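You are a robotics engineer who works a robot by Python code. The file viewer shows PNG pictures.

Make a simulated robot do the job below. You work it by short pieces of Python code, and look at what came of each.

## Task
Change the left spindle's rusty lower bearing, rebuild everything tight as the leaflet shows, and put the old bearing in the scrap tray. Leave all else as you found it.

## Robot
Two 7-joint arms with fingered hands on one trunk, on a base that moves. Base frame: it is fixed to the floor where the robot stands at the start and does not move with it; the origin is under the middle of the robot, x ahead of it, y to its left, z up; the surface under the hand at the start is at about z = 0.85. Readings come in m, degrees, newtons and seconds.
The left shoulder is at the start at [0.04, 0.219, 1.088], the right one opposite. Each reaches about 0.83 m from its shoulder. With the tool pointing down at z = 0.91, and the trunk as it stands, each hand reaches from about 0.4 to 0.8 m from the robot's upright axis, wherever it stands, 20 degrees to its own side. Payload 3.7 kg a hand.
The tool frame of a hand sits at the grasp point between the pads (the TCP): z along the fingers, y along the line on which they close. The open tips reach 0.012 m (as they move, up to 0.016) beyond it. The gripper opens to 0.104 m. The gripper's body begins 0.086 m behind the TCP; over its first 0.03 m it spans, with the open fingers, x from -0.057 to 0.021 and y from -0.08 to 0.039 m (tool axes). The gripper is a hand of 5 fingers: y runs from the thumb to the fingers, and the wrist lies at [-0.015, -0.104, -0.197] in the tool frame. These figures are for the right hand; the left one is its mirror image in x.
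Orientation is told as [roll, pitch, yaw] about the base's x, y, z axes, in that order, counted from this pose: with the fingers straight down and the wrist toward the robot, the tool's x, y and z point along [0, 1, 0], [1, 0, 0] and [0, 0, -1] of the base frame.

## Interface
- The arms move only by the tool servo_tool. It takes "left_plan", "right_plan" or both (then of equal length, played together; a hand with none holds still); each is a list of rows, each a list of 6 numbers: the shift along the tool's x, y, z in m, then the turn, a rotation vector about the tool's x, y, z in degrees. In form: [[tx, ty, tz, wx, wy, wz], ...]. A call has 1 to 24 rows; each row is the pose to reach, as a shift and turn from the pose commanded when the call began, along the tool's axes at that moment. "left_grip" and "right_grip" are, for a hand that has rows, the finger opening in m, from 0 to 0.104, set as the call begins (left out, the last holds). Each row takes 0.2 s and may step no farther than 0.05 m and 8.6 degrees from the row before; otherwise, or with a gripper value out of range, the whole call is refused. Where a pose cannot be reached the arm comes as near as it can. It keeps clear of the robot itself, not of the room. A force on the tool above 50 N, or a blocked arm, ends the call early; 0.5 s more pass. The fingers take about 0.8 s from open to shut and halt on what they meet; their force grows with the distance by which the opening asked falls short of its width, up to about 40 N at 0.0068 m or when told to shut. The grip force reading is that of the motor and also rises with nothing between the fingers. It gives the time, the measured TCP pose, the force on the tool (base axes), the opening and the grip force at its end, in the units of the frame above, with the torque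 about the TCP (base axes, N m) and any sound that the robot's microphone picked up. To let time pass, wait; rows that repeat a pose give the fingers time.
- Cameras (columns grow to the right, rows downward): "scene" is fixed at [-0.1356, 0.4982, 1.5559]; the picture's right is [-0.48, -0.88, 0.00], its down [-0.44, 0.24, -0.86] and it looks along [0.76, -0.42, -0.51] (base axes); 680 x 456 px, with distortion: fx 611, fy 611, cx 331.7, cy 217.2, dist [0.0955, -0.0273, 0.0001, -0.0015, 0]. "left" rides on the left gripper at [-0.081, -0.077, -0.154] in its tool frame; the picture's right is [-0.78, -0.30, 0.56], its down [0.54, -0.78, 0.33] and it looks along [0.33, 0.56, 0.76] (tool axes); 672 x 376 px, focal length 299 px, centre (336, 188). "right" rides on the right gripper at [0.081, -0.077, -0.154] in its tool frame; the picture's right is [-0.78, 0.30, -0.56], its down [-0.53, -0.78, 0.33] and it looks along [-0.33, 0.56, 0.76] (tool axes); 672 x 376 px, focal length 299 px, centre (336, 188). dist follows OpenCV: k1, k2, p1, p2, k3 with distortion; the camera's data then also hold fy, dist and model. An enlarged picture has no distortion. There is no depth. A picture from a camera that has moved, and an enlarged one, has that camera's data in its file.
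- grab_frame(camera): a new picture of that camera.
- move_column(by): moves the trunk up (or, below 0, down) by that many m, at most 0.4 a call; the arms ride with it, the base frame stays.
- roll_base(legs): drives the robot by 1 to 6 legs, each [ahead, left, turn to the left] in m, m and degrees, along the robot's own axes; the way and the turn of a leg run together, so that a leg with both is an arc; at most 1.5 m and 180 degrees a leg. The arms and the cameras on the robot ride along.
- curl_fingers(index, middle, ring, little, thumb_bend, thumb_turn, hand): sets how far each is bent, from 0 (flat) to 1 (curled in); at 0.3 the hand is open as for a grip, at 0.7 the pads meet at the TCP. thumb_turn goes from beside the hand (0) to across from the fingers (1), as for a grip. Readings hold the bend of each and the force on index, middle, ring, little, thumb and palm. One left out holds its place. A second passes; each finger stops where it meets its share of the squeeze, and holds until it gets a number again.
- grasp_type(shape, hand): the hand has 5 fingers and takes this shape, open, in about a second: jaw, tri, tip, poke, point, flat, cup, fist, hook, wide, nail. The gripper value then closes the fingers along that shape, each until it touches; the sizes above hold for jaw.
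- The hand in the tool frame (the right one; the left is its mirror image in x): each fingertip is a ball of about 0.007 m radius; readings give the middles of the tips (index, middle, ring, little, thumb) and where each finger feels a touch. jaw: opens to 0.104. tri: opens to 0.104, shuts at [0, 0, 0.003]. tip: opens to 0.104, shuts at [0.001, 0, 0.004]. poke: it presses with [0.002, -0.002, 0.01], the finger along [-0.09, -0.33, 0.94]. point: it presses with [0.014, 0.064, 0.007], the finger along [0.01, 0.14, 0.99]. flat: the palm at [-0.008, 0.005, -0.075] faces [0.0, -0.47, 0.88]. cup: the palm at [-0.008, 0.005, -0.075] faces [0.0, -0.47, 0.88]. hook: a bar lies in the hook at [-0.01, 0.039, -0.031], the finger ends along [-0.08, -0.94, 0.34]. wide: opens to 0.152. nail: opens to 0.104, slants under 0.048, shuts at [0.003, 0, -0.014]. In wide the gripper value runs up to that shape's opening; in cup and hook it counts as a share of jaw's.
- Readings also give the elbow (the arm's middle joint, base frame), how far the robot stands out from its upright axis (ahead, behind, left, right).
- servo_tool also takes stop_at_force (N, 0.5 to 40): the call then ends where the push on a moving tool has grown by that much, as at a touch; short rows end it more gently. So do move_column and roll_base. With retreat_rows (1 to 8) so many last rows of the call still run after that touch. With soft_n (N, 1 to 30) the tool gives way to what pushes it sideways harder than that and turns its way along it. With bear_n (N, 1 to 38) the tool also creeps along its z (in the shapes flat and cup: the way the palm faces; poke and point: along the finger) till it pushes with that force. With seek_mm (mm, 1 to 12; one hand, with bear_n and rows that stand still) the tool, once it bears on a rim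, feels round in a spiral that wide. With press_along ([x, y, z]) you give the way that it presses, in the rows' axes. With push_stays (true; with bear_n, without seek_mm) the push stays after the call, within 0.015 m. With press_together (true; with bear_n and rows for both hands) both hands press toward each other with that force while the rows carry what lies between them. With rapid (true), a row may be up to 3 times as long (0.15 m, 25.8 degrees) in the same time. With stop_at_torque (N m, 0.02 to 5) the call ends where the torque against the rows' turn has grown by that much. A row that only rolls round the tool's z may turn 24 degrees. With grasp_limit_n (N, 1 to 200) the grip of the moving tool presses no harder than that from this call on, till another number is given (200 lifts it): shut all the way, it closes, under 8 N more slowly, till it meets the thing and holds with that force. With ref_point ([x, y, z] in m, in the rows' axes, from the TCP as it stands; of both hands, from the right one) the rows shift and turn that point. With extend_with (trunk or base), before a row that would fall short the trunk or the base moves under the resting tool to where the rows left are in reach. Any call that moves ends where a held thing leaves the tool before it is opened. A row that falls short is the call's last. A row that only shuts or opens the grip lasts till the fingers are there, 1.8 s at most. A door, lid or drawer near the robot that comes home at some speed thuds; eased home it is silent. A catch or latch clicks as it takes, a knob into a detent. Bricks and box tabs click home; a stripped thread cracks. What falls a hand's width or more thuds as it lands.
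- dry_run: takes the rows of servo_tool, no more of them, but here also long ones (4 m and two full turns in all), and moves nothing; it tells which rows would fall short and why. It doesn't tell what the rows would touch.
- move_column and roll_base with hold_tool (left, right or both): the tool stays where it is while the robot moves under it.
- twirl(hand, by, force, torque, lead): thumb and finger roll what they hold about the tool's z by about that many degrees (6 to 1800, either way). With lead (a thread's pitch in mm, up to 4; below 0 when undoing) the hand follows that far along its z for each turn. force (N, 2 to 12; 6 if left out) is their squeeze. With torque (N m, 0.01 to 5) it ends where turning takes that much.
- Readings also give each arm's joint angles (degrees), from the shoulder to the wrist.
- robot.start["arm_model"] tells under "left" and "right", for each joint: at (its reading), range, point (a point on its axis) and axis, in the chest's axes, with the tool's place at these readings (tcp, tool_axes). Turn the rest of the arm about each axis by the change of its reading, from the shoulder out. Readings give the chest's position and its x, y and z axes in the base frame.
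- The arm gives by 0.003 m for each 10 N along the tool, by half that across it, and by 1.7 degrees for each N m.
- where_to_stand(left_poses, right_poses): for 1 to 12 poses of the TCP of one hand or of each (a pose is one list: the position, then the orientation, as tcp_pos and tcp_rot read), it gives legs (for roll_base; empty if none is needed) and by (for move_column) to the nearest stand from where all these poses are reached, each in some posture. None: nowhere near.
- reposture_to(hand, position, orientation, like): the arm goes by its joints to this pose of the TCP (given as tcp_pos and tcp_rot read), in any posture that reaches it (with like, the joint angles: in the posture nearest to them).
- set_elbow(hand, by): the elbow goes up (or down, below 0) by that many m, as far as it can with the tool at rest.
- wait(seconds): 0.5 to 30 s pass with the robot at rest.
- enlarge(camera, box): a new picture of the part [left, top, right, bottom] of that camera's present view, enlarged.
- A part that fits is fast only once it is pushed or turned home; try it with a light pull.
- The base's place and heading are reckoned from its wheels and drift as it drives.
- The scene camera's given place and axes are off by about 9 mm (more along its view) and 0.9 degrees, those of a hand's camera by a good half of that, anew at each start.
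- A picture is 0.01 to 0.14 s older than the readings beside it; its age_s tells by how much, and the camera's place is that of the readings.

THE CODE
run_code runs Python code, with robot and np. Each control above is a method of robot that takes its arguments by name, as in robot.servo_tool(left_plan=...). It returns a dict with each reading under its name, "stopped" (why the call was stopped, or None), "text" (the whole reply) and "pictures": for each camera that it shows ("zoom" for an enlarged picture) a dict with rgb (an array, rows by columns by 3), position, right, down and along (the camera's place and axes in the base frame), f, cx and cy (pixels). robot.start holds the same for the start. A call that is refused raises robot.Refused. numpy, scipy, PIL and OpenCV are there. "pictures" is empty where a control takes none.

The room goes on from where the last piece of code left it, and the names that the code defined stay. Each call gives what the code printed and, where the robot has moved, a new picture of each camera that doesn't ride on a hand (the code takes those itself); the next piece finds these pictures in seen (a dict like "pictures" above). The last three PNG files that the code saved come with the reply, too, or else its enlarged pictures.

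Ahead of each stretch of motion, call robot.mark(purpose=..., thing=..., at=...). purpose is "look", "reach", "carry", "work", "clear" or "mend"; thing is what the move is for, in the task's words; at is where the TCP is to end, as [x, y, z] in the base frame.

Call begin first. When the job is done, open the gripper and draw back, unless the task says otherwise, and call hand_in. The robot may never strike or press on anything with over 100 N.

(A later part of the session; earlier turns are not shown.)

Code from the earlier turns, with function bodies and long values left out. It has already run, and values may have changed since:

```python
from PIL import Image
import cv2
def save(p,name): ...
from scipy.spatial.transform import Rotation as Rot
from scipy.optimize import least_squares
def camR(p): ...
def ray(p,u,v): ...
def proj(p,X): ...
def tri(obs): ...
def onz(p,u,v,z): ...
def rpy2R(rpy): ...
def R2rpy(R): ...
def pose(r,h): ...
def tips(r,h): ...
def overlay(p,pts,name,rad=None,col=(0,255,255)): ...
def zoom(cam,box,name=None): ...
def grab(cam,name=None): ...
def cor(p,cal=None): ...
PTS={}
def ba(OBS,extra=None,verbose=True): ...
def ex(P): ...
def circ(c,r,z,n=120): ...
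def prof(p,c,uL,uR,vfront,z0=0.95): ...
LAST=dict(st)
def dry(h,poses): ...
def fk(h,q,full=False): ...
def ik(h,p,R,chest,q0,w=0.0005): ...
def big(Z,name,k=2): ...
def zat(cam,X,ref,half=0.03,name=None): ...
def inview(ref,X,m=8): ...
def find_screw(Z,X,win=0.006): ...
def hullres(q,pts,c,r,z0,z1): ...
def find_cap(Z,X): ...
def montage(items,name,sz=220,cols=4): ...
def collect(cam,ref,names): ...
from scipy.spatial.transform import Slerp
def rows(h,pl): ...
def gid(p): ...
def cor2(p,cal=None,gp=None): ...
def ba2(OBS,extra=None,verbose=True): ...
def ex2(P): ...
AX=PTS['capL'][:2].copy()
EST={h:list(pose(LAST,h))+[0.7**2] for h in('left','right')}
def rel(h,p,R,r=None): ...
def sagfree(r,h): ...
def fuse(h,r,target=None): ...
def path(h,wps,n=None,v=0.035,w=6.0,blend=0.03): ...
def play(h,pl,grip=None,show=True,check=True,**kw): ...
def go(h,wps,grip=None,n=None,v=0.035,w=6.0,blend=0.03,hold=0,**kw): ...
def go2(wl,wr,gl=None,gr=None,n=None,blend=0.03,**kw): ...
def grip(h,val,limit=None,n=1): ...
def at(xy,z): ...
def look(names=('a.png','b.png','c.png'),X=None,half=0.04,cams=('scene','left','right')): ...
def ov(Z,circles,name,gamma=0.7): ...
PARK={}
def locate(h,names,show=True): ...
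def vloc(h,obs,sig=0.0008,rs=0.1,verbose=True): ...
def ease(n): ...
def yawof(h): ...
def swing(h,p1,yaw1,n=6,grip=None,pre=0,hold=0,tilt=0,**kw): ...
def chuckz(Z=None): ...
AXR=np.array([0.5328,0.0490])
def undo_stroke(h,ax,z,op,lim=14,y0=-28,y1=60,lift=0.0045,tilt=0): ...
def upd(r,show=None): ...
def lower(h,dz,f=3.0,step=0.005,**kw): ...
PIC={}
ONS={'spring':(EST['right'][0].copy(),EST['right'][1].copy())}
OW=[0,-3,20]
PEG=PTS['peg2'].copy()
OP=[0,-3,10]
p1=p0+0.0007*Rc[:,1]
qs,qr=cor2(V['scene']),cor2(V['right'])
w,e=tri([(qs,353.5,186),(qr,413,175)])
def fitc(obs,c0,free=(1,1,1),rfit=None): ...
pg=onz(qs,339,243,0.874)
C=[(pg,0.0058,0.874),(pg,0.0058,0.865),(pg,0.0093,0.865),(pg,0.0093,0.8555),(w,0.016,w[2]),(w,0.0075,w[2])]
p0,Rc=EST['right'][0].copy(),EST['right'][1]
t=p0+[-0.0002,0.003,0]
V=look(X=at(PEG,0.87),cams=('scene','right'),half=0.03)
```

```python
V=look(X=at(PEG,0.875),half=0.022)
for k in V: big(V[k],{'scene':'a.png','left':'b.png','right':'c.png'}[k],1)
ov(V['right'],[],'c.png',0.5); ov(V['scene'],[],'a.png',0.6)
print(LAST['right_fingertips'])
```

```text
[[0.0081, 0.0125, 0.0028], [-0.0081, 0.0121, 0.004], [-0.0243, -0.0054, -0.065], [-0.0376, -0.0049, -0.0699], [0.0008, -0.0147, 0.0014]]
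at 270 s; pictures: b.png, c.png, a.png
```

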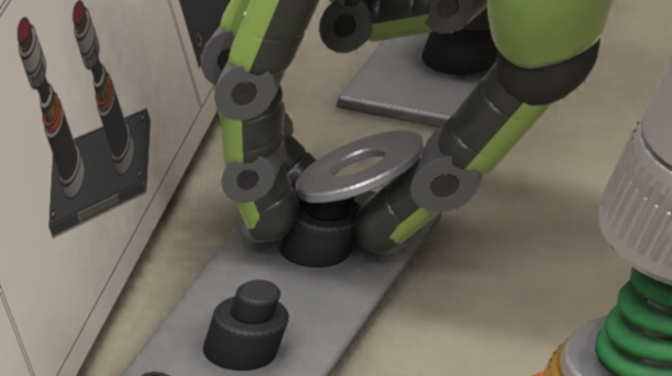

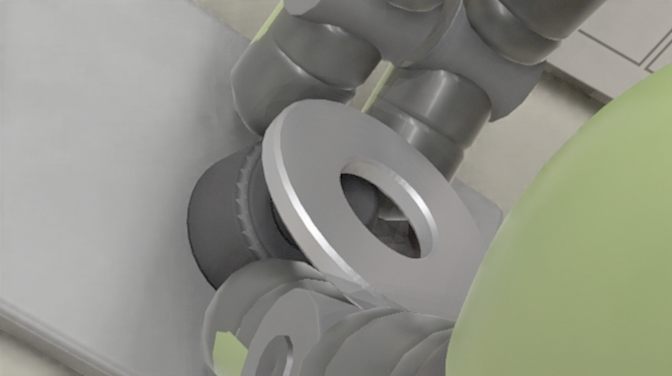

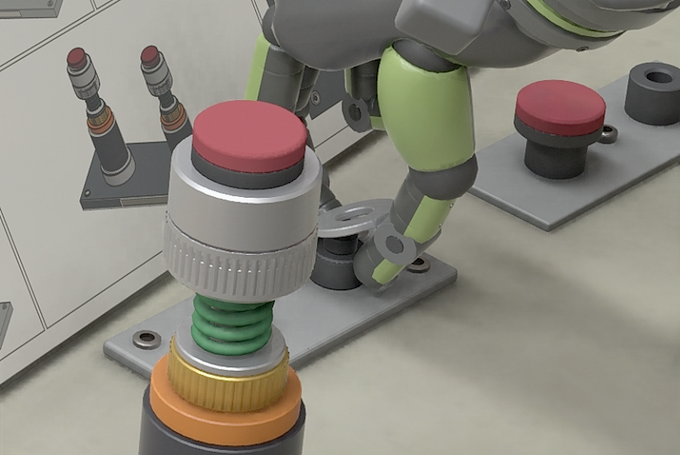

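```python
def grid(Z,name,box,k=4,gamma=0.6,step=20,circles=None):
    l,t,r_,b=box; im=(255*(np.asarray(Z['rgb'])/255.)**gamma).astype(np.uint8)[t:b,l:r_]
    im=cv2.resize(im,None,fx=k,fy=k,interpolation=cv2.INTER_CUBIC)
    for u in range((l//step+1)*step,r_,step):
        x=int((u-l+0.5)*k); cv2.line(im,(x,0),(x,8),(255,255,0),1); cv2.putText(im,str(u),(x-12,20),0,0.35,(255,255,0),1)
        for v in range((t//step+1)*step,b,step): cv2.circle(im,(x,int((v-t+0.5)*k)),1,(255,255,0),-1)
    for v in range((t//step+1)*step,b,step):
        y=int((v-t+0.5)*k); cv2.line(im,(0,y),(8,y),(255,255,0),1); cv2.putText(im,str(v),(10,y+4),0,0.35,(255,255,0),1)
    for P in circles or []:
        uv=(proj(cor2(Z),P)-[l,t]+0.5)*k-0.5; cv2.polylines(im,[np.round(uv*16).astype(np.int32)],True,(0,255,255),1,cv2.LINE_AA,4)
    Image.fromarray(im).save(name)
grid(V['left'],'a.png',(190,110,470,376),3); grid(V['right'],'b.png',(170,80,520,340),3,0.45); grid(V['scene'],'c.png',(290,170,440,310),5)
```

```text
at 270 s; pictures: a.png, b.png, c.png
```

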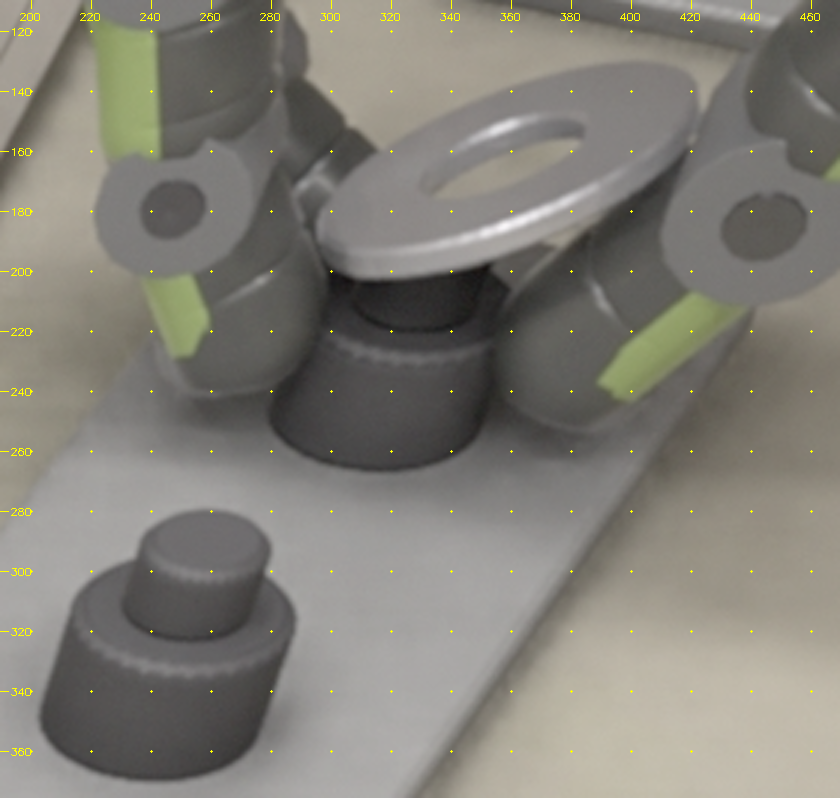

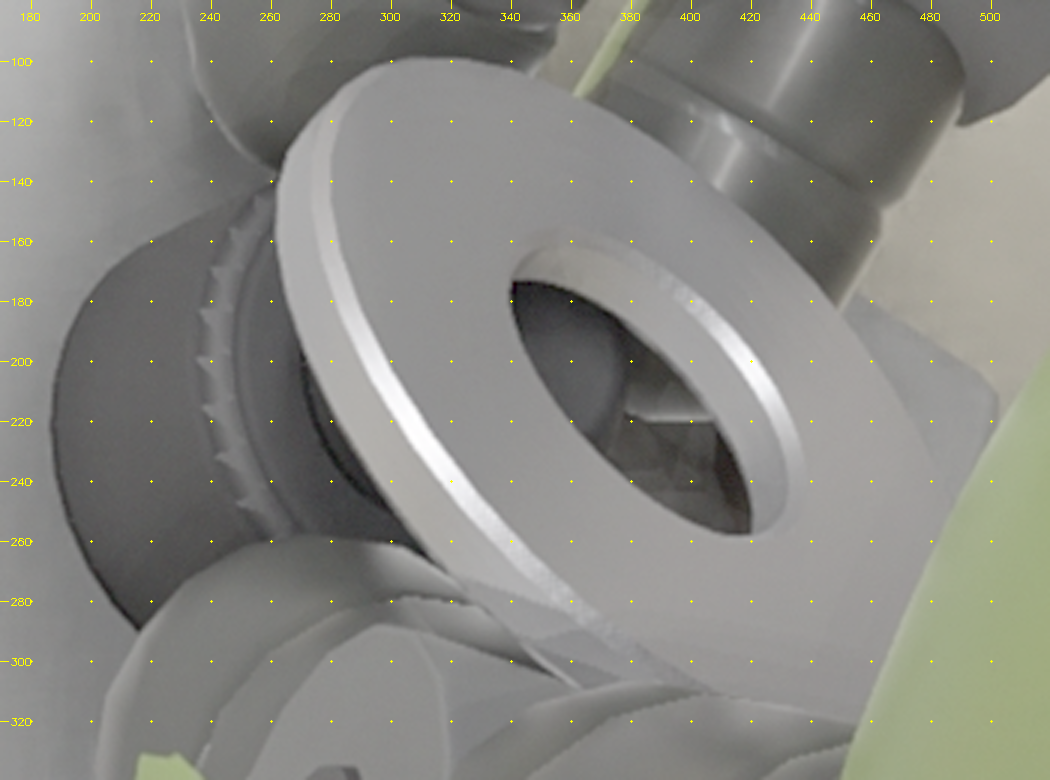

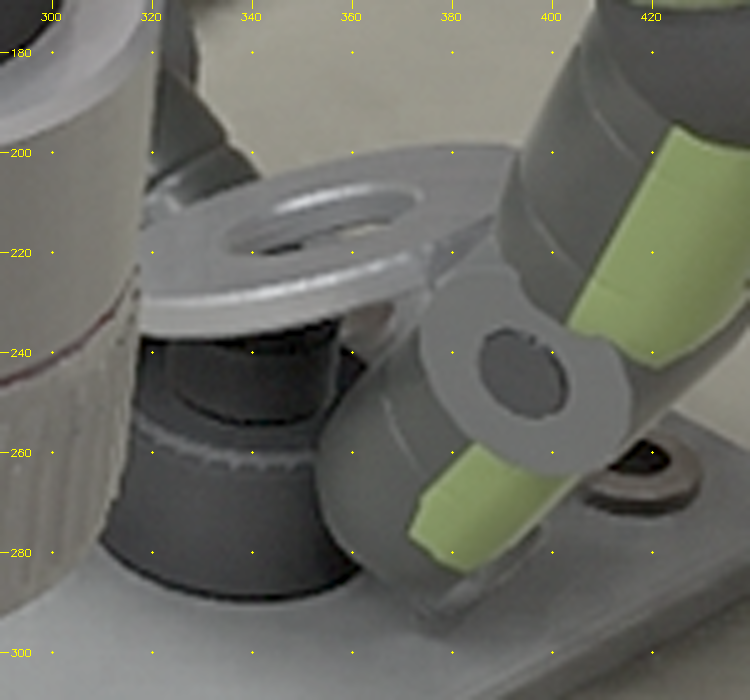

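```python
Q={k:cor2(V[k]) for k in V}
pp=dict(left=[(280,248),(290,260),(316,266),(340,260),(350,250)],scene=[(310,277),(322,286),(340,289.5),(358,286)],right=[(187,220),(193,182),(203,270),(216,289)])
pc={}
for k in Q: pc[k],e=fitc([(Q[k],0.0095,0,pp[k])],[0.686,-0.249,0.855],(1,1,0)); print(k,pc[k],e)
for k in Q: Q[k]=dict(Q[k]); Q[k]['position']=Q[k]['position']+pc['right']-pc[k]
def ring3(c,n,r_,m=120):
    n=n/np.linalg.norm(n); a=np.cross(n,[0,1,0.]); a/=np.linalg.norm(a); b=np.cross(n,a); t=np.linspace(0,2*np.pi,m); return c+r_*(np.outer(np.cos(t),a)+np.outer(np.sin(t),b))
def fit3(obs,c0,n0=(0,0,1)):
    def f(x):
        c=x[:3]; n=np.array([x[3],x[4],1.]); n/=np.linalg.norm(n); res=[]
        for q,r_,dz,pts in obs:
            P=proj(q,ring3(c+dz*n,n,r_,720)); s=q['f']/((c-q['position'])@q['along'])
            for uv in pts:
                i=np.argmin(((P-uv)**2).sum(1)); j=(i+1)%719; t=P[j]-P[i-1 if i else 718]; t/=np.linalg.norm(t); res.append(((uv[0]-P[i,0])*t[1]-(uv[1]-P[i,1])*t[0])/s*1000)
        return res
    s=least_squares(f,np.r_[c0,n0[0]/n0[2],n0[1]/n0[2]],x_scale=[.001]*3+[.05]*2,loss='soft_l1',f_scale=0.4); n=np.array([s.x[3],s.x[4],1.]); return s.x[:3],n/np.linalg.norm(n),np.round(s.fun,1)
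c0,e=tri([(Q['left'],358,161),(Q['right'],388,207),(Q['scene'],354,213.5)]); print(c0,e)
c,n,e=fit3([(Q['left'],0.0157,0,[(297,185),(315,160),(360,137),(400,130),(421,145),(400,169),(365,181),(320,193)]),(Q['right'],0.0157,0,[(310,99),(360,112),(410,143),(450,183),(485,240),(281,140),(300,200),(340,255),(365,281)]),(Q['scene'],0.0157,0,[(330,208),(360,200),(385,198.5),(330,229),(365,222)])],c0,(0.4,0.1,1))
print('washer',c,n,e); Rc=EST['right'][1]
print('rel to peg, tool axes',Rc.T@(c-pc['right']),'normal tool',Rc.T@n)
print('pin top left-cam peg1',onz(Q['left'],257,291,0.874),fitc([(Q['left'],0.0095,0,[(203,348),(212,362),(240,369),(265,362),(273,352)])],[0.677,-0.195,0.855],(1,1,0)))
p1=fitc([(Q['left'],0.0095,0,[(203,348),(212,362),(240,369),(265,362),(273,352)])],[0.677,-0.195,0.855],(1,1,0))[0]
for z in (0.864,0.866,0.868,0.872,0.874,0.876): print(z,proj(Q['left'],at(p1,z)))
print('pin dia',44/ (Q['left']['f']/((p1-Q['left']['position'])@Q['left']['along'])))
```

```text
scene [ 0.6872 -0.2506  0.855 ] [ 0.1 -0.  -0.1  0.1]
left [ 0.6877 -0.251   0.855 ] [ 0.1  0.1  0.1 -0.2  0.3]
right [ 0.6873 -0.2508  0.855 ] [-0.2  0.2 -0.2  0.3]
[ 0.6852 -0.2542  0.8808] [0.0002, 0.0002, 0.0003]
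washer [ 0.6855 -0.2545  0.8807] [0.4179 0.0889 0.9041] [ 0.   0.4 -0.   0.1 -0.7 -1.5 -0.2 -0.6 -0.2  0.2 -0.  -0.2 -0.4  0.1  0.3  0.4  0.3 -0.4 -0.   0.4 -0.   0.2]
rel to peg, tool axes [-0.0034 -0.0012 -0.0258] normal tool [ 0.0145  0.4733 -0.8808]
pin top left-cam peg1 [ 0.6776 -0.1941  0.874 ] (array([ 0.6781, -0.1951,  0.855 ]), array([-0.2,  0.1,  0.1, -0.2,  0. ]))
0.864 [[246.8047 320.8607]]
0.866 [[248.8946 314.4992]]
0.868 [[250.998  308.0967]]
0.872 [[255.2455 295.1676]]
0.874 [[257.39   288.6401]]
0.876 [[259.5484 282.0701]]
pin dia 0.012909699893328264
at 270 s; pictures: none, as the robot has not moved
```

```python
robot.mark(purpose='mend',thing='steel washer: ease it onto the peg',at=[0.686,-0.249,0.872])
def hv(h):
    R=EST[h][1]; f=R[:,1].copy(); f[2]=0; f/=np.linalg.norm(f); return f,np.array([-f[1],f[0],0])
fw,lf=hv('right'); p0,Rc=EST['right'][0].copy(),EST['right'][1]
d=-0.0025*fw-0.0025*lf
r=play('right',[(p0,Rc)]*3+[(p0+d*s,Rc) for s in(0.33,0.66,1,1)],grip=0.025); print(r['right_fingertips'])
V=look(X=at(PEG,0.875),half=0.022)
grid(V['left'],'b.png',(190,110,470,376),3); grid(V['right'],'c.png',(150,40,520,340),3,0.45); grid(V['scene'],'a.png',(290,170,440,310),5)
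```

```text
R t 271.7 [0.6838, -0.2502, 0.8705] [0.0, -3.0, 10.0] F [0.7, -0.3, 0.5] T [0.01, 0.01, 0.0] open 0.0248 ff [0.5, 0.4, 0.0, 0.0, 0.1, 0.0] touch [[0.0056, 0.0169, -0.0026], [-0.0051, 0.0145, 0.0015], None, None, None]
[[0.0093, 0.0198, 0.0046], [-0.0099, 0.0186, 0.0042], [-0.0249, -0.0059, -0.0583], [-0.0373, -0.0065, -0.0632], [-0.0014, -0.0198, 0.0032]]
at 272 s; pictures: scene, b.png, c.png, a.png
```

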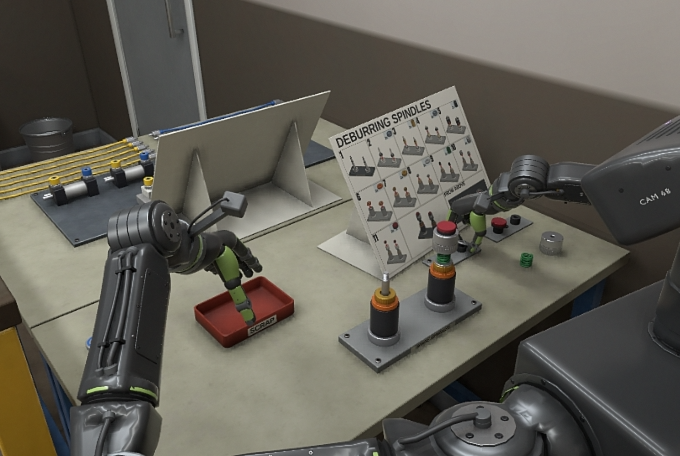

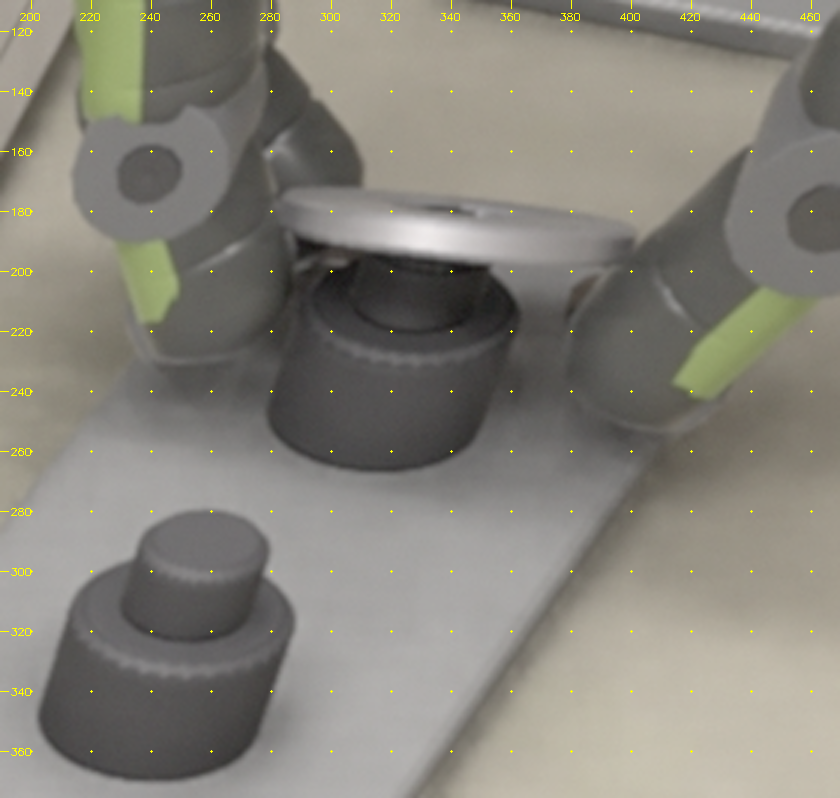

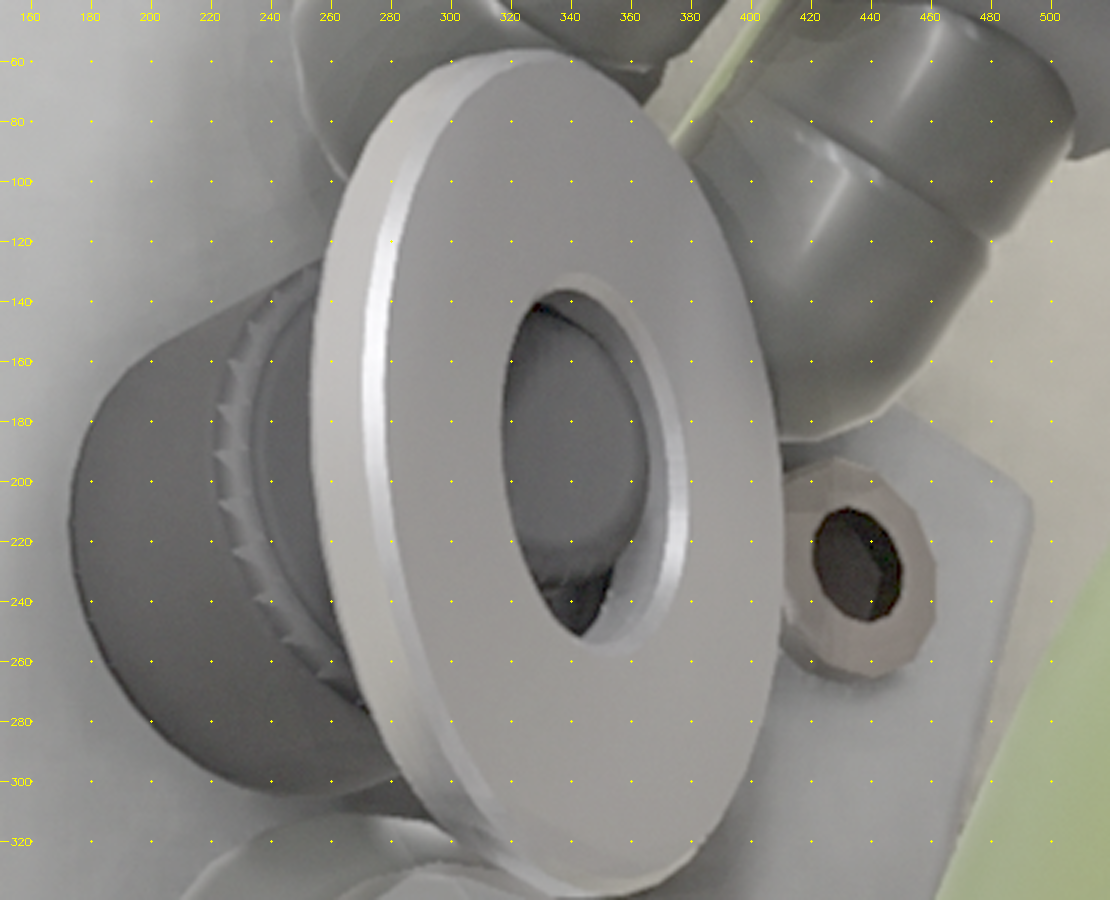

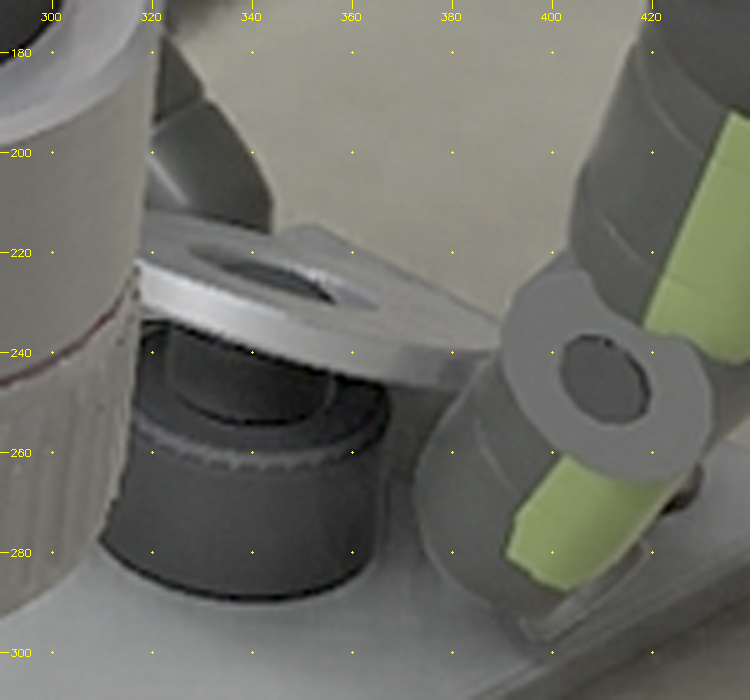

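```python
Q={k:cor2(V[k]) for k in V}
pp=dict(left=[(279,248),(289,260),(315,266),(339,260),(349,250)],scene=[(310,277),(322,286),(340,289.5),(358,286)],right=[(173,215),(180,175),(190,268),(215,295),(245,304)])
pc={}
for k in Q: pc[k],e=fitc([(Q[k],0.0095,0,pp[k])],[0.686,-0.249,0.855],(1,1,0)); print(k,pc[k],e)
pcm=np.array([0.6873,-0.2508,0.855])
for k in Q: Q[k]=dict(Q[k]); Q[k]['position']=Q[k]['position']+pcm-pc[k]
c0,e=tri([(Q['left'],342,180),(Q['right'],345,196),(Q['scene'],346,225)]); print(c0,e)
c,n,e=fit3([(Q['left'],0.0157,0,[(283,175),(300,171.5),(350,174),(400,186),(332,181)]),(Q['right'],0.0157,0,[(330,56),(365,76),(395,125),(411,210),(400,290),(370,332),(278,180),(290,95),(295,275)]),(Q['scene'],0.0157,0,[(322,212),(344,216),(380,230),(320,222),(345,232),(380,240)])],c0,(0,-0.4,1))
print('washer',c,n,e); b=c-0.003*n
print('top centre fwd,left',(c-pcm)@fw,(c-pcm)@lf,'bottom centre',(b-pcm)@fw,(b-pcm)@lf,b[2],'normal',n@fw,n@lf)
for nme,a in dict(thumb=((403,229),(395,268)),).items(): print(nme,tri([(Q['left'],*a[0]),(Q['scene'],*a[1])]))
print(tips(LAST,'right')[[0,1,4]]+pcm-pc['right'])
```

```text
scene [ 0.6872 -0.2506  0.855 ] [ 0.1 -0.  -0.1  0.1]
left [ 0.688  -0.2508  0.855 ] [ 0.1  0.1  0.1 -0.2  0.3]
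right [ 0.6865 -0.2493  0.855 ] [-0.2  0.5 -0.3  0.2  0.3]
[ 0.6871 -0.2529  0.8753] [0.0004, 0.0003, 0.0003]
washer [ 0.6879 -0.2537  0.8749] [ 0.1441 -0.3874  0.9106] [-0.4  0.2 -0.2 -0.7  0.5 -0.9 -0.4 -0.3 -0.1 -0.1 -0.4  0.2 -0.1 -0.1  0.4 -0.1  0.2  0.1 -0.2 -0.3]
top centre fwd,left 6.098367631720405e-05 -0.002928771280530712 bottom centre -0.0001630376198102847 -0.0017090395548588135 0.8722036110524096 normal 0.07467376537581948 -0.40657724189063554
thumb (array([ 0.6674, -0.2591,  0.8648]), [0.0012, 0.0012])
[[ 0.7027 -0.2391  0.8669]
 [ 0.7048 -0.2582  0.8673]
 [ 0.6655 -0.2565  0.8663]]
at 272 s; pictures: none, as the robot has not moved
```

```python
p0,Rc=EST['right'][0].copy(),EST['right'][1]
d=0.0012*fw+0.0035*lf
r=play('right',[(p0+d*s,Rc) for s in(0.33,0.66,1,1)])
V=look(X=at(PEG,0.875),half=0.022)
grid(V['left'],'b.png',(190,110,470,376),3); grid(V['right'],'c.png',(150,40,520,340),3,0.45); grid(V['scene'],'a.png',(290,170,440,310),5)
```

```text
R t 272.9 [0.6854, -0.2463, 0.871] [0.0, -3.0, 10.0] F [0.9, 0.7, -0.6] T [0.01, -0.01, 0.0] open 0.0242 ff [0.0, 0.5, 0.1, 0.0, 0.1, 0.0] touch [None, [-0.0063, 0.0143, 0.0024], None, None, None]
at 273 s; pictures: scene, b.png, c.png, a.png
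```

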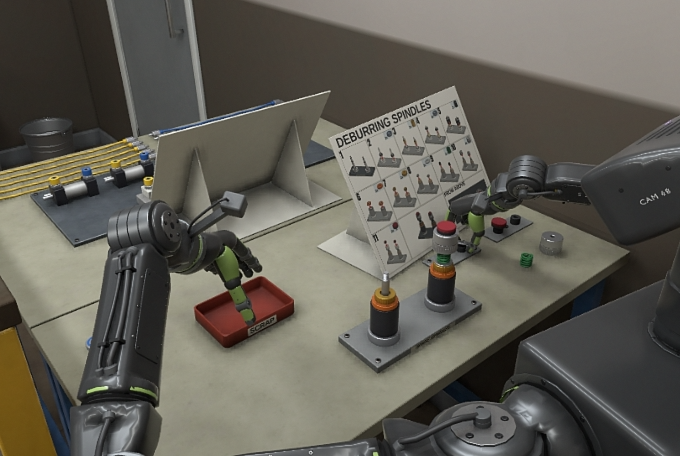

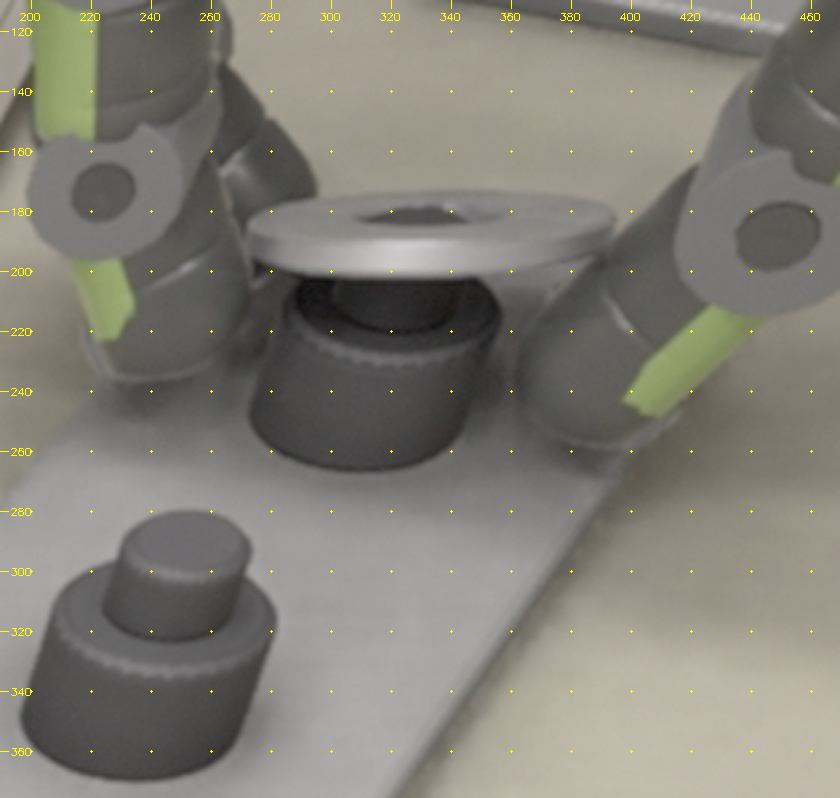

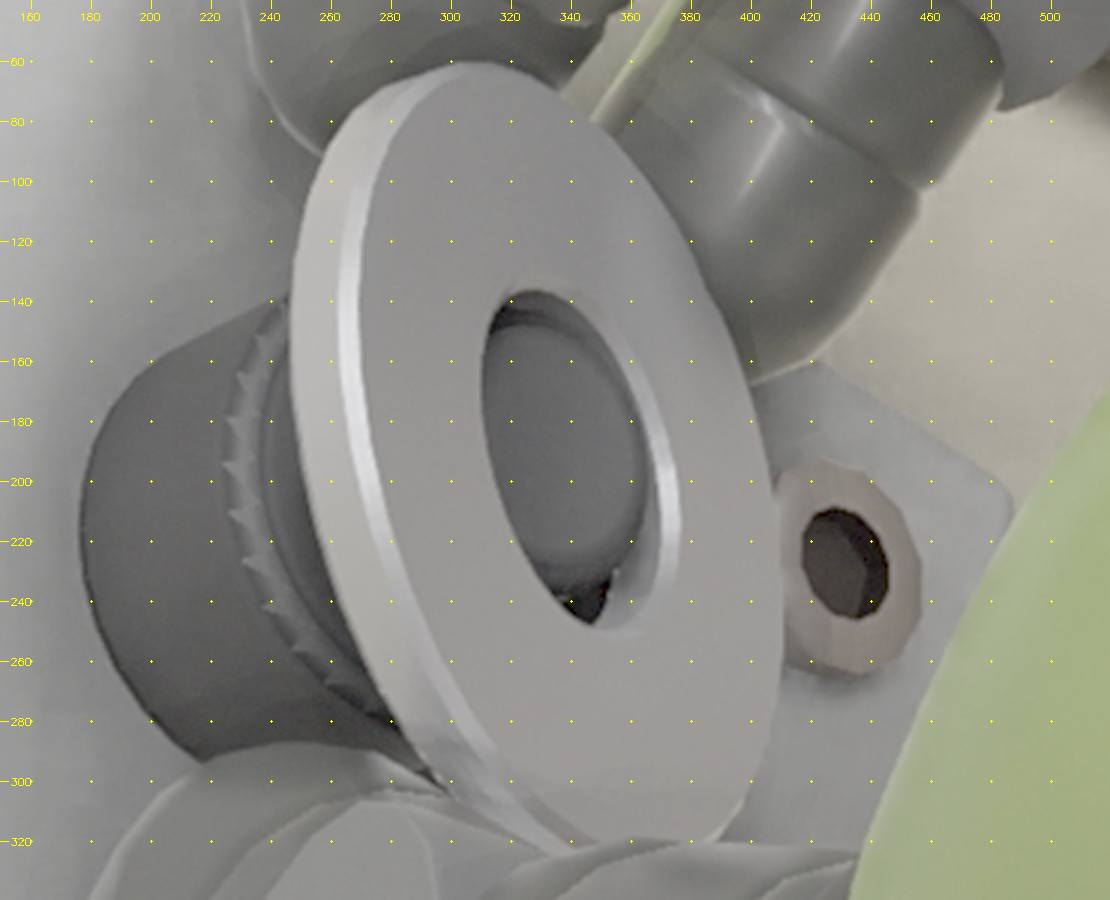

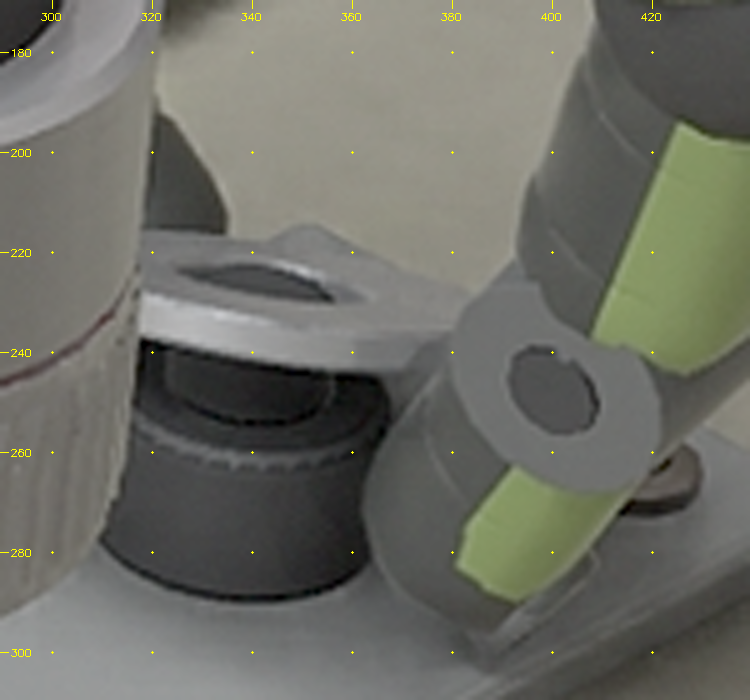

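```python
r=grip('right',0.044)
V=look(X=at(PEG,0.87),half=0.025)
```

```text
R t 273.9 [0.6852, -0.246, 0.871] [0.0, -3.0, 10.0] F [0.13, -0.5, 0.14] T [0.01, 0.0, 0.0] open 0.0439 ff [0.0, 0.0, 0.0, 0.1, 0.1, 0.0] touch None
  tips [0.0079, 0.029, 0.0037] [0.0, -0.0295, 0.0031]
at 274 s; pictures: scene, a.png, b.png, c.png
```

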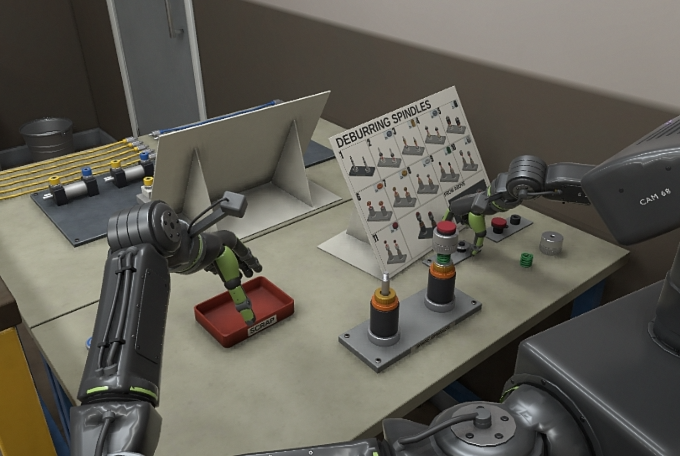

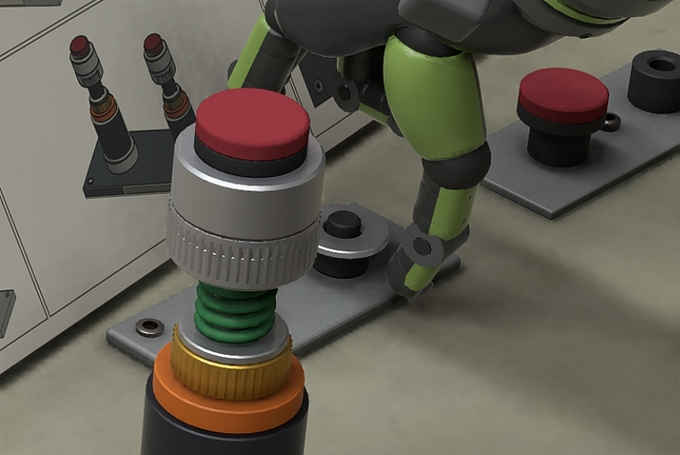

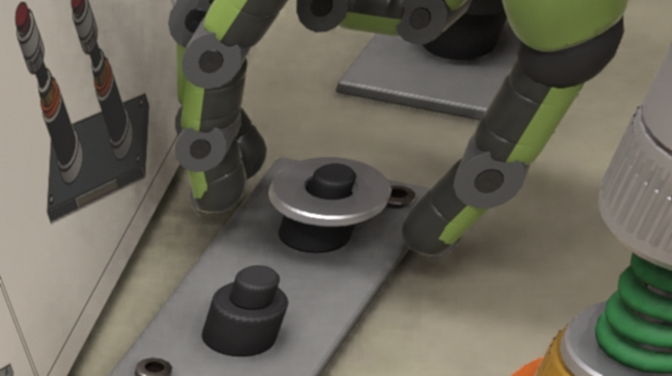

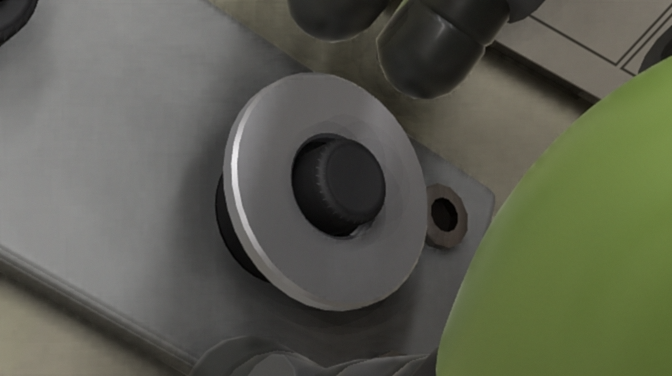

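```python
PARK['washer']=(EST['right'][0].copy(),EST['right'][1].copy()); PIC['washer']=V['right']; PIC['washer_l']=V['left']
def swing(h,p1,yaw1,n=6,grip=None,pre=0,hold=0,tilt=(0,0),**kw):
    p0,Ra=EST[h][:2]; sl=Slerp([0,1],Rot.from_matrix([Ra,rpy2R([tilt[0],tilt[1],yaw1])]))
    pl=[(p0,Ra)]*pre+[(p0+(p1-p0)*s,sl(min(s,1)).as_matrix()) for s in ease(n)]; pl+=[pl[-1]]*hold
    return play(h,pl,grip,**kw)
robot.mark(purpose='reach',thing='brass nut',at=[AXR[0],AXR[1],0.954])
p0=EST['right'][0].copy(); ON0=[0,-2,-26]
r=go('right',[(at(p0,0.99),OP),([0.60,-0.13,1.07],[0,-2,8]),([0.54,0.0,1.07],[0,-2,-10]),(at(AXR,1.03),[0,-2,-22]),(at(AXR,0.985),ON0)],grip=0.05,blend=0.02)
r=go('right',[(at(AXR,0.9545),ON0)],v=0.014)
V=look(X=at(AX,0.955),half=0.035); print(tips(LAST,'right')[[0,1,4]])
```

```text
R t 278.3 [0.5335, 0.0483, 0.9864] [0.2, -2.0, -25.9] F [0.4, -0.7, 0.5] T [0.04, 0.0, -0.01] open 0.0496 ff [0.0, 0.0, 0.1, 0.1, 0.0, 0.1] touch None
R t 279.8 [0.531, 0.0506, 0.9546] [0.1, -2.0, -25.8] F [-0.6, -0.1, -0.1] T [0.01, -0.02, 0.04] open 0.0496 ff [0.0, 0.0, 0.1, 0.0, 0.1, 0.0] touch None
[[0.564  0.0448 0.9512]
 [0.5559 0.0279 0.9514]
 [0.5013 0.0654 0.9503]]
at 280 s; pictures: scene, a.png, b.png, c.png
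```

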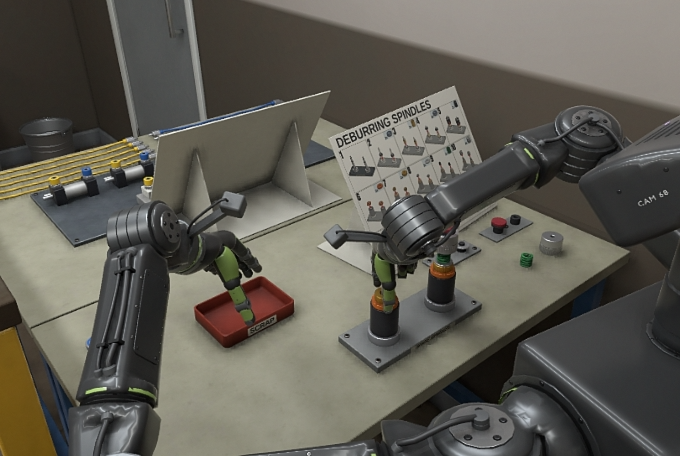

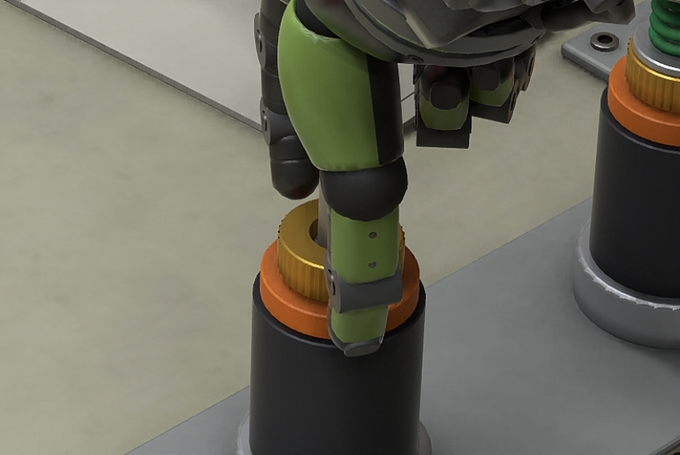

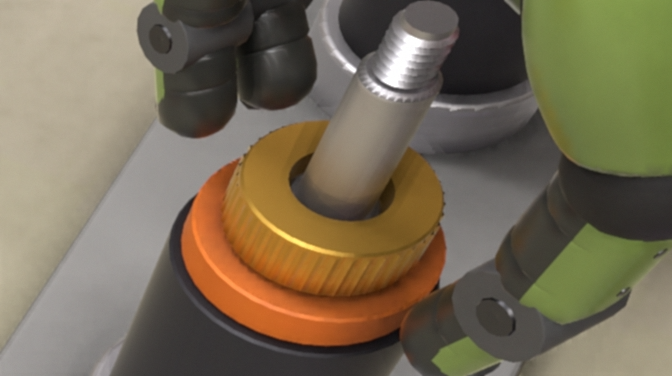

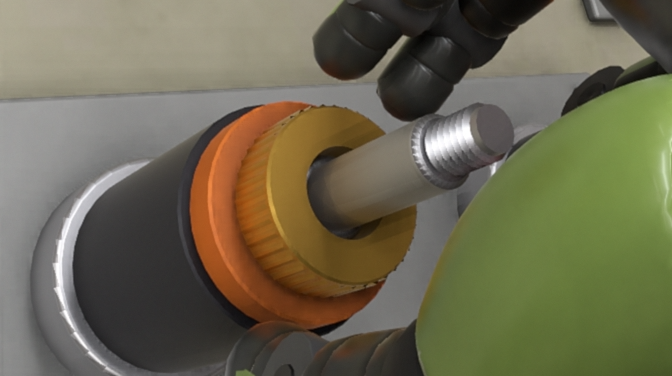

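```python
PIC['nut_tight_l']=V['left']; PIC['nut_tight_s']=V['scene']
r=grip('right',0.0,limit=25); print(r['right_fingertips'])
robot.mark(purpose='work',thing='brass nut: unscrew it',at=[AXR[0],AXR[1],0.96])
p0=EST['right'][0].copy(); y0=yawof('right')
r=play('right',[(p0,rpy2R([0,-2,y0+2.5*i])) for i in range(1,11)],stop_at_torque=0.2)
print(r['text'][-400:])
```

```text
R t 281.5 [0.5315, 0.0504, 0.9548] [0.1, -2.0, -26.0] F [0.26, -0.44, -0.03] T [-0.05, -0.05, -0.04] open 0.0248 ff [8.1, 10.0, 0.0, 0.0, 16.2, 0.0] touch [[0.0071, 0.0152, 0.0041], [-0.0074, 0.0156, 0.004], None, None, [-0.0001, -0.0171, 0.0024]]
  tips [0.0079, 0.0202, 0.0042] [0.0015, -0.0204, 0.0031]
[[0.0079, 0.0202, 0.0042], [-0.0087, 0.0207, 0.0034], [-0.0253, -0.0066, -0.0612], [-0.0364, -0.0074, -0.0671], [0.0015, -0.0204, 0.0031]]
R t 283.4 [0.5326, 0.0494, 0.9533] [-0.6, -2.0, -16.7] F [-2.4, -0.8, 0.2] T [0.03, -0.01, -0.24] open 0.0232 ff [11.5, 12.4, 0.1, 0.0, 25.8, 0.0] touch [[0.0074, 0.0155, 0.0037], [-0.0068, 0.015, 0.0052], None, None, [0.0022, -0.0174, 0.0028]]
STOPPED: stopped in row 5 (right hand): the torque grew by the amount asked; the commanded pose is now the measured one
about the tool's z of: [90.0, -80.0]
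trunk travel left (down, up): [-0.325, 0.147]
robot x, y, heading: [0.0822, 0.0025, 0.1]
stands out: [0.553, 0.387, 0.58, 0.28]
chest position: [0.083, 0.0032, 1.0869]
chest axes: [[1.0, -0.0004, -0.0014], [0.0004, 1.0, -0.0018], [0.0014, 0.0018, 1.0]]
stopped in row 5 (right hand): the torque grew by the amount asked; the commanded pose is now the measured one
at 283 s; pictures: scene
```

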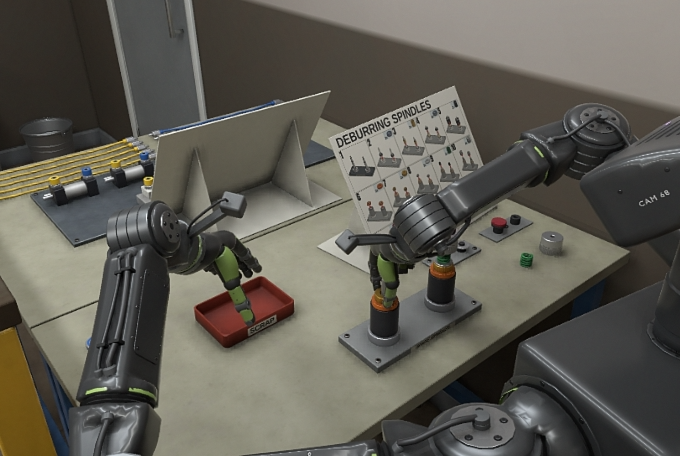

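```python
p0=at(AXR,0.9543); y0=yawof('right')
r=play('right',[(p0,rpy2R([0,-2,y0+2.5*i])) for i in range(1,11)],stop_at_torque=0.15)
print(r['right_fingertips'])
Z=zat('left',at(AX,0.955),grab('left'),0.035,'a.png')
```

```text
R t 285.4 [0.5311, 0.0458, 0.9549] [0.0, -2.0, -5.9] F [-0.2, -2.6, -0.4] T [0.0, 0.04, -0.28] open 0.0232 ff [13.4, 11.6, 0.0, 0.0, 22.9, 0.0] touch [[0.0079, 0.0173, 0.0041], [-0.0083, 0.0127, 0.0026], None, None, [-0.0014, -0.0156, 0.0029]]
STOPPED: stopped in row 6 (right hand): the torque grew by the amount asked; the commanded pose is now the measured one
[[0.0083, 0.0211, 0.0046], [-0.0106, 0.0174, 0.0043], [-0.0247, -0.0051, -0.0655], [-0.0374, -0.0048, -0.0713], [-0.0013, -0.0197, 0.0022]]
at 285 s; pictures: scene, a.png
```

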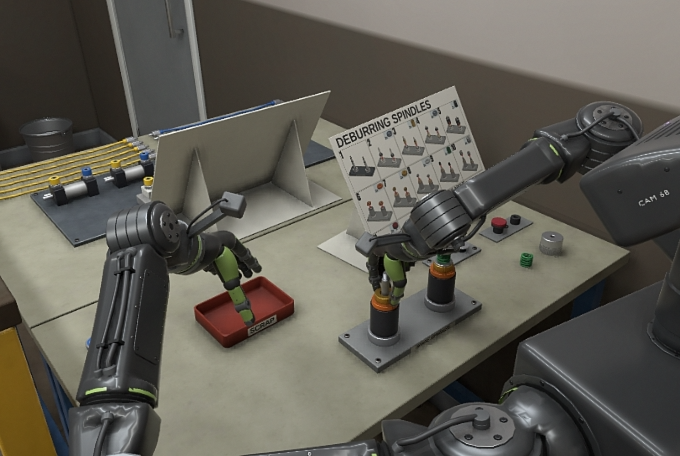

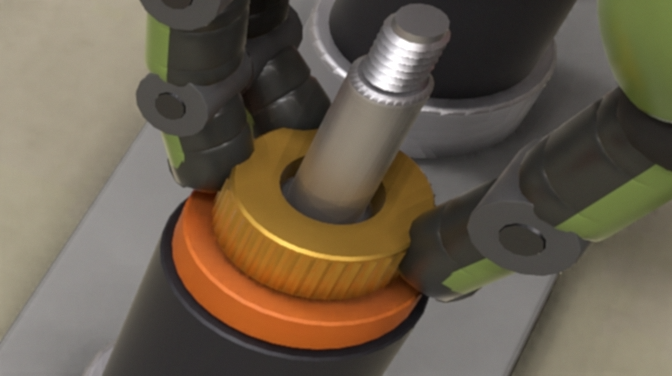

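```python
p0=at(AXR,0.9543); p0[:2]=0.5*(p0[:2]+EST['right'][0][:2]); y0=yawof('right')
r=play('right',[(p0,rpy2R([0,-2,y0+3*i])) for i in range(1,11)],grip=0.0,grasp_limit_n=38,stop_at_torque=0.35)
print(r['right_fingertips'])
Z=zat('left',at(AX,0.955),grab('left'),0.035,'a.png')
```

```text
R t 287.9 [0.5431, 0.0442, 0.9561] [-0.4, -2.7, 24.0] F [21.8, -5.0, 2.3] T [0.2, -0.1, -0.18] open 0.0044 ff [20.1, 0.1, 0.0, 0.1, 6.3, 0.1] touch [[0.0087, 0.0095, 0.0042], None, None, None, [0.0022, -0.0068, -0.0255]]
note: off target by [ 7.8754 -2.6425  1.251 ]
[[0.0083, 0.0133, 0.0049], [-0.0076, 0.008, 0.0032], [-0.0247, -0.0051, -0.0655], [-0.0374, -0.0048, -0.0713], [-0.0084, 0.0072, -0.0047]]
at 288 s; pictures: scene, a.png
```

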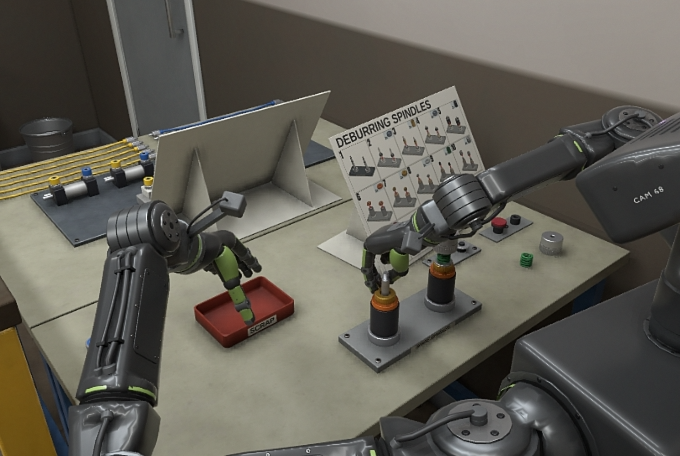

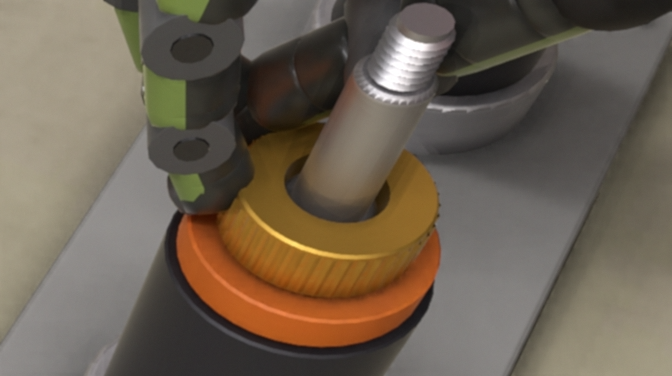

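```python
robot.mark(purpose='mend',thing='brass nut: grip it anew, lower',at=[AXR[0],AXR[1],0.952])
r=grip('right',0.056,n=2); fuse('right',r); print(r['right_fingertips'])
V=look(X=at(AX,0.955),half=0.035)
```

```text
R t 289.9 [0.5419, 0.045, 0.9566] [-0.4, -2.7, 24.0] F [5.1, 0.24, 0.05] T [0.03, 0.01, 0.01] open 0.0578 ff [0.0, 0.0, 0.0, 0.1, 0.1, 0.0] touch None
  tips [0.0093, 0.0352, 0.0041] [-0.0004, -0.0365, 0.0033]
[[0.0093, 0.0352, 0.0041], [-0.0089, 0.0344, 0.0041], [-0.0255, -0.0068, -0.0561], [-0.0358, -0.0076, -0.0617], [-0.0004, -0.0365, 0.0033]]
at 290 s; pictures: scene, a.png, b.png, c.png
```

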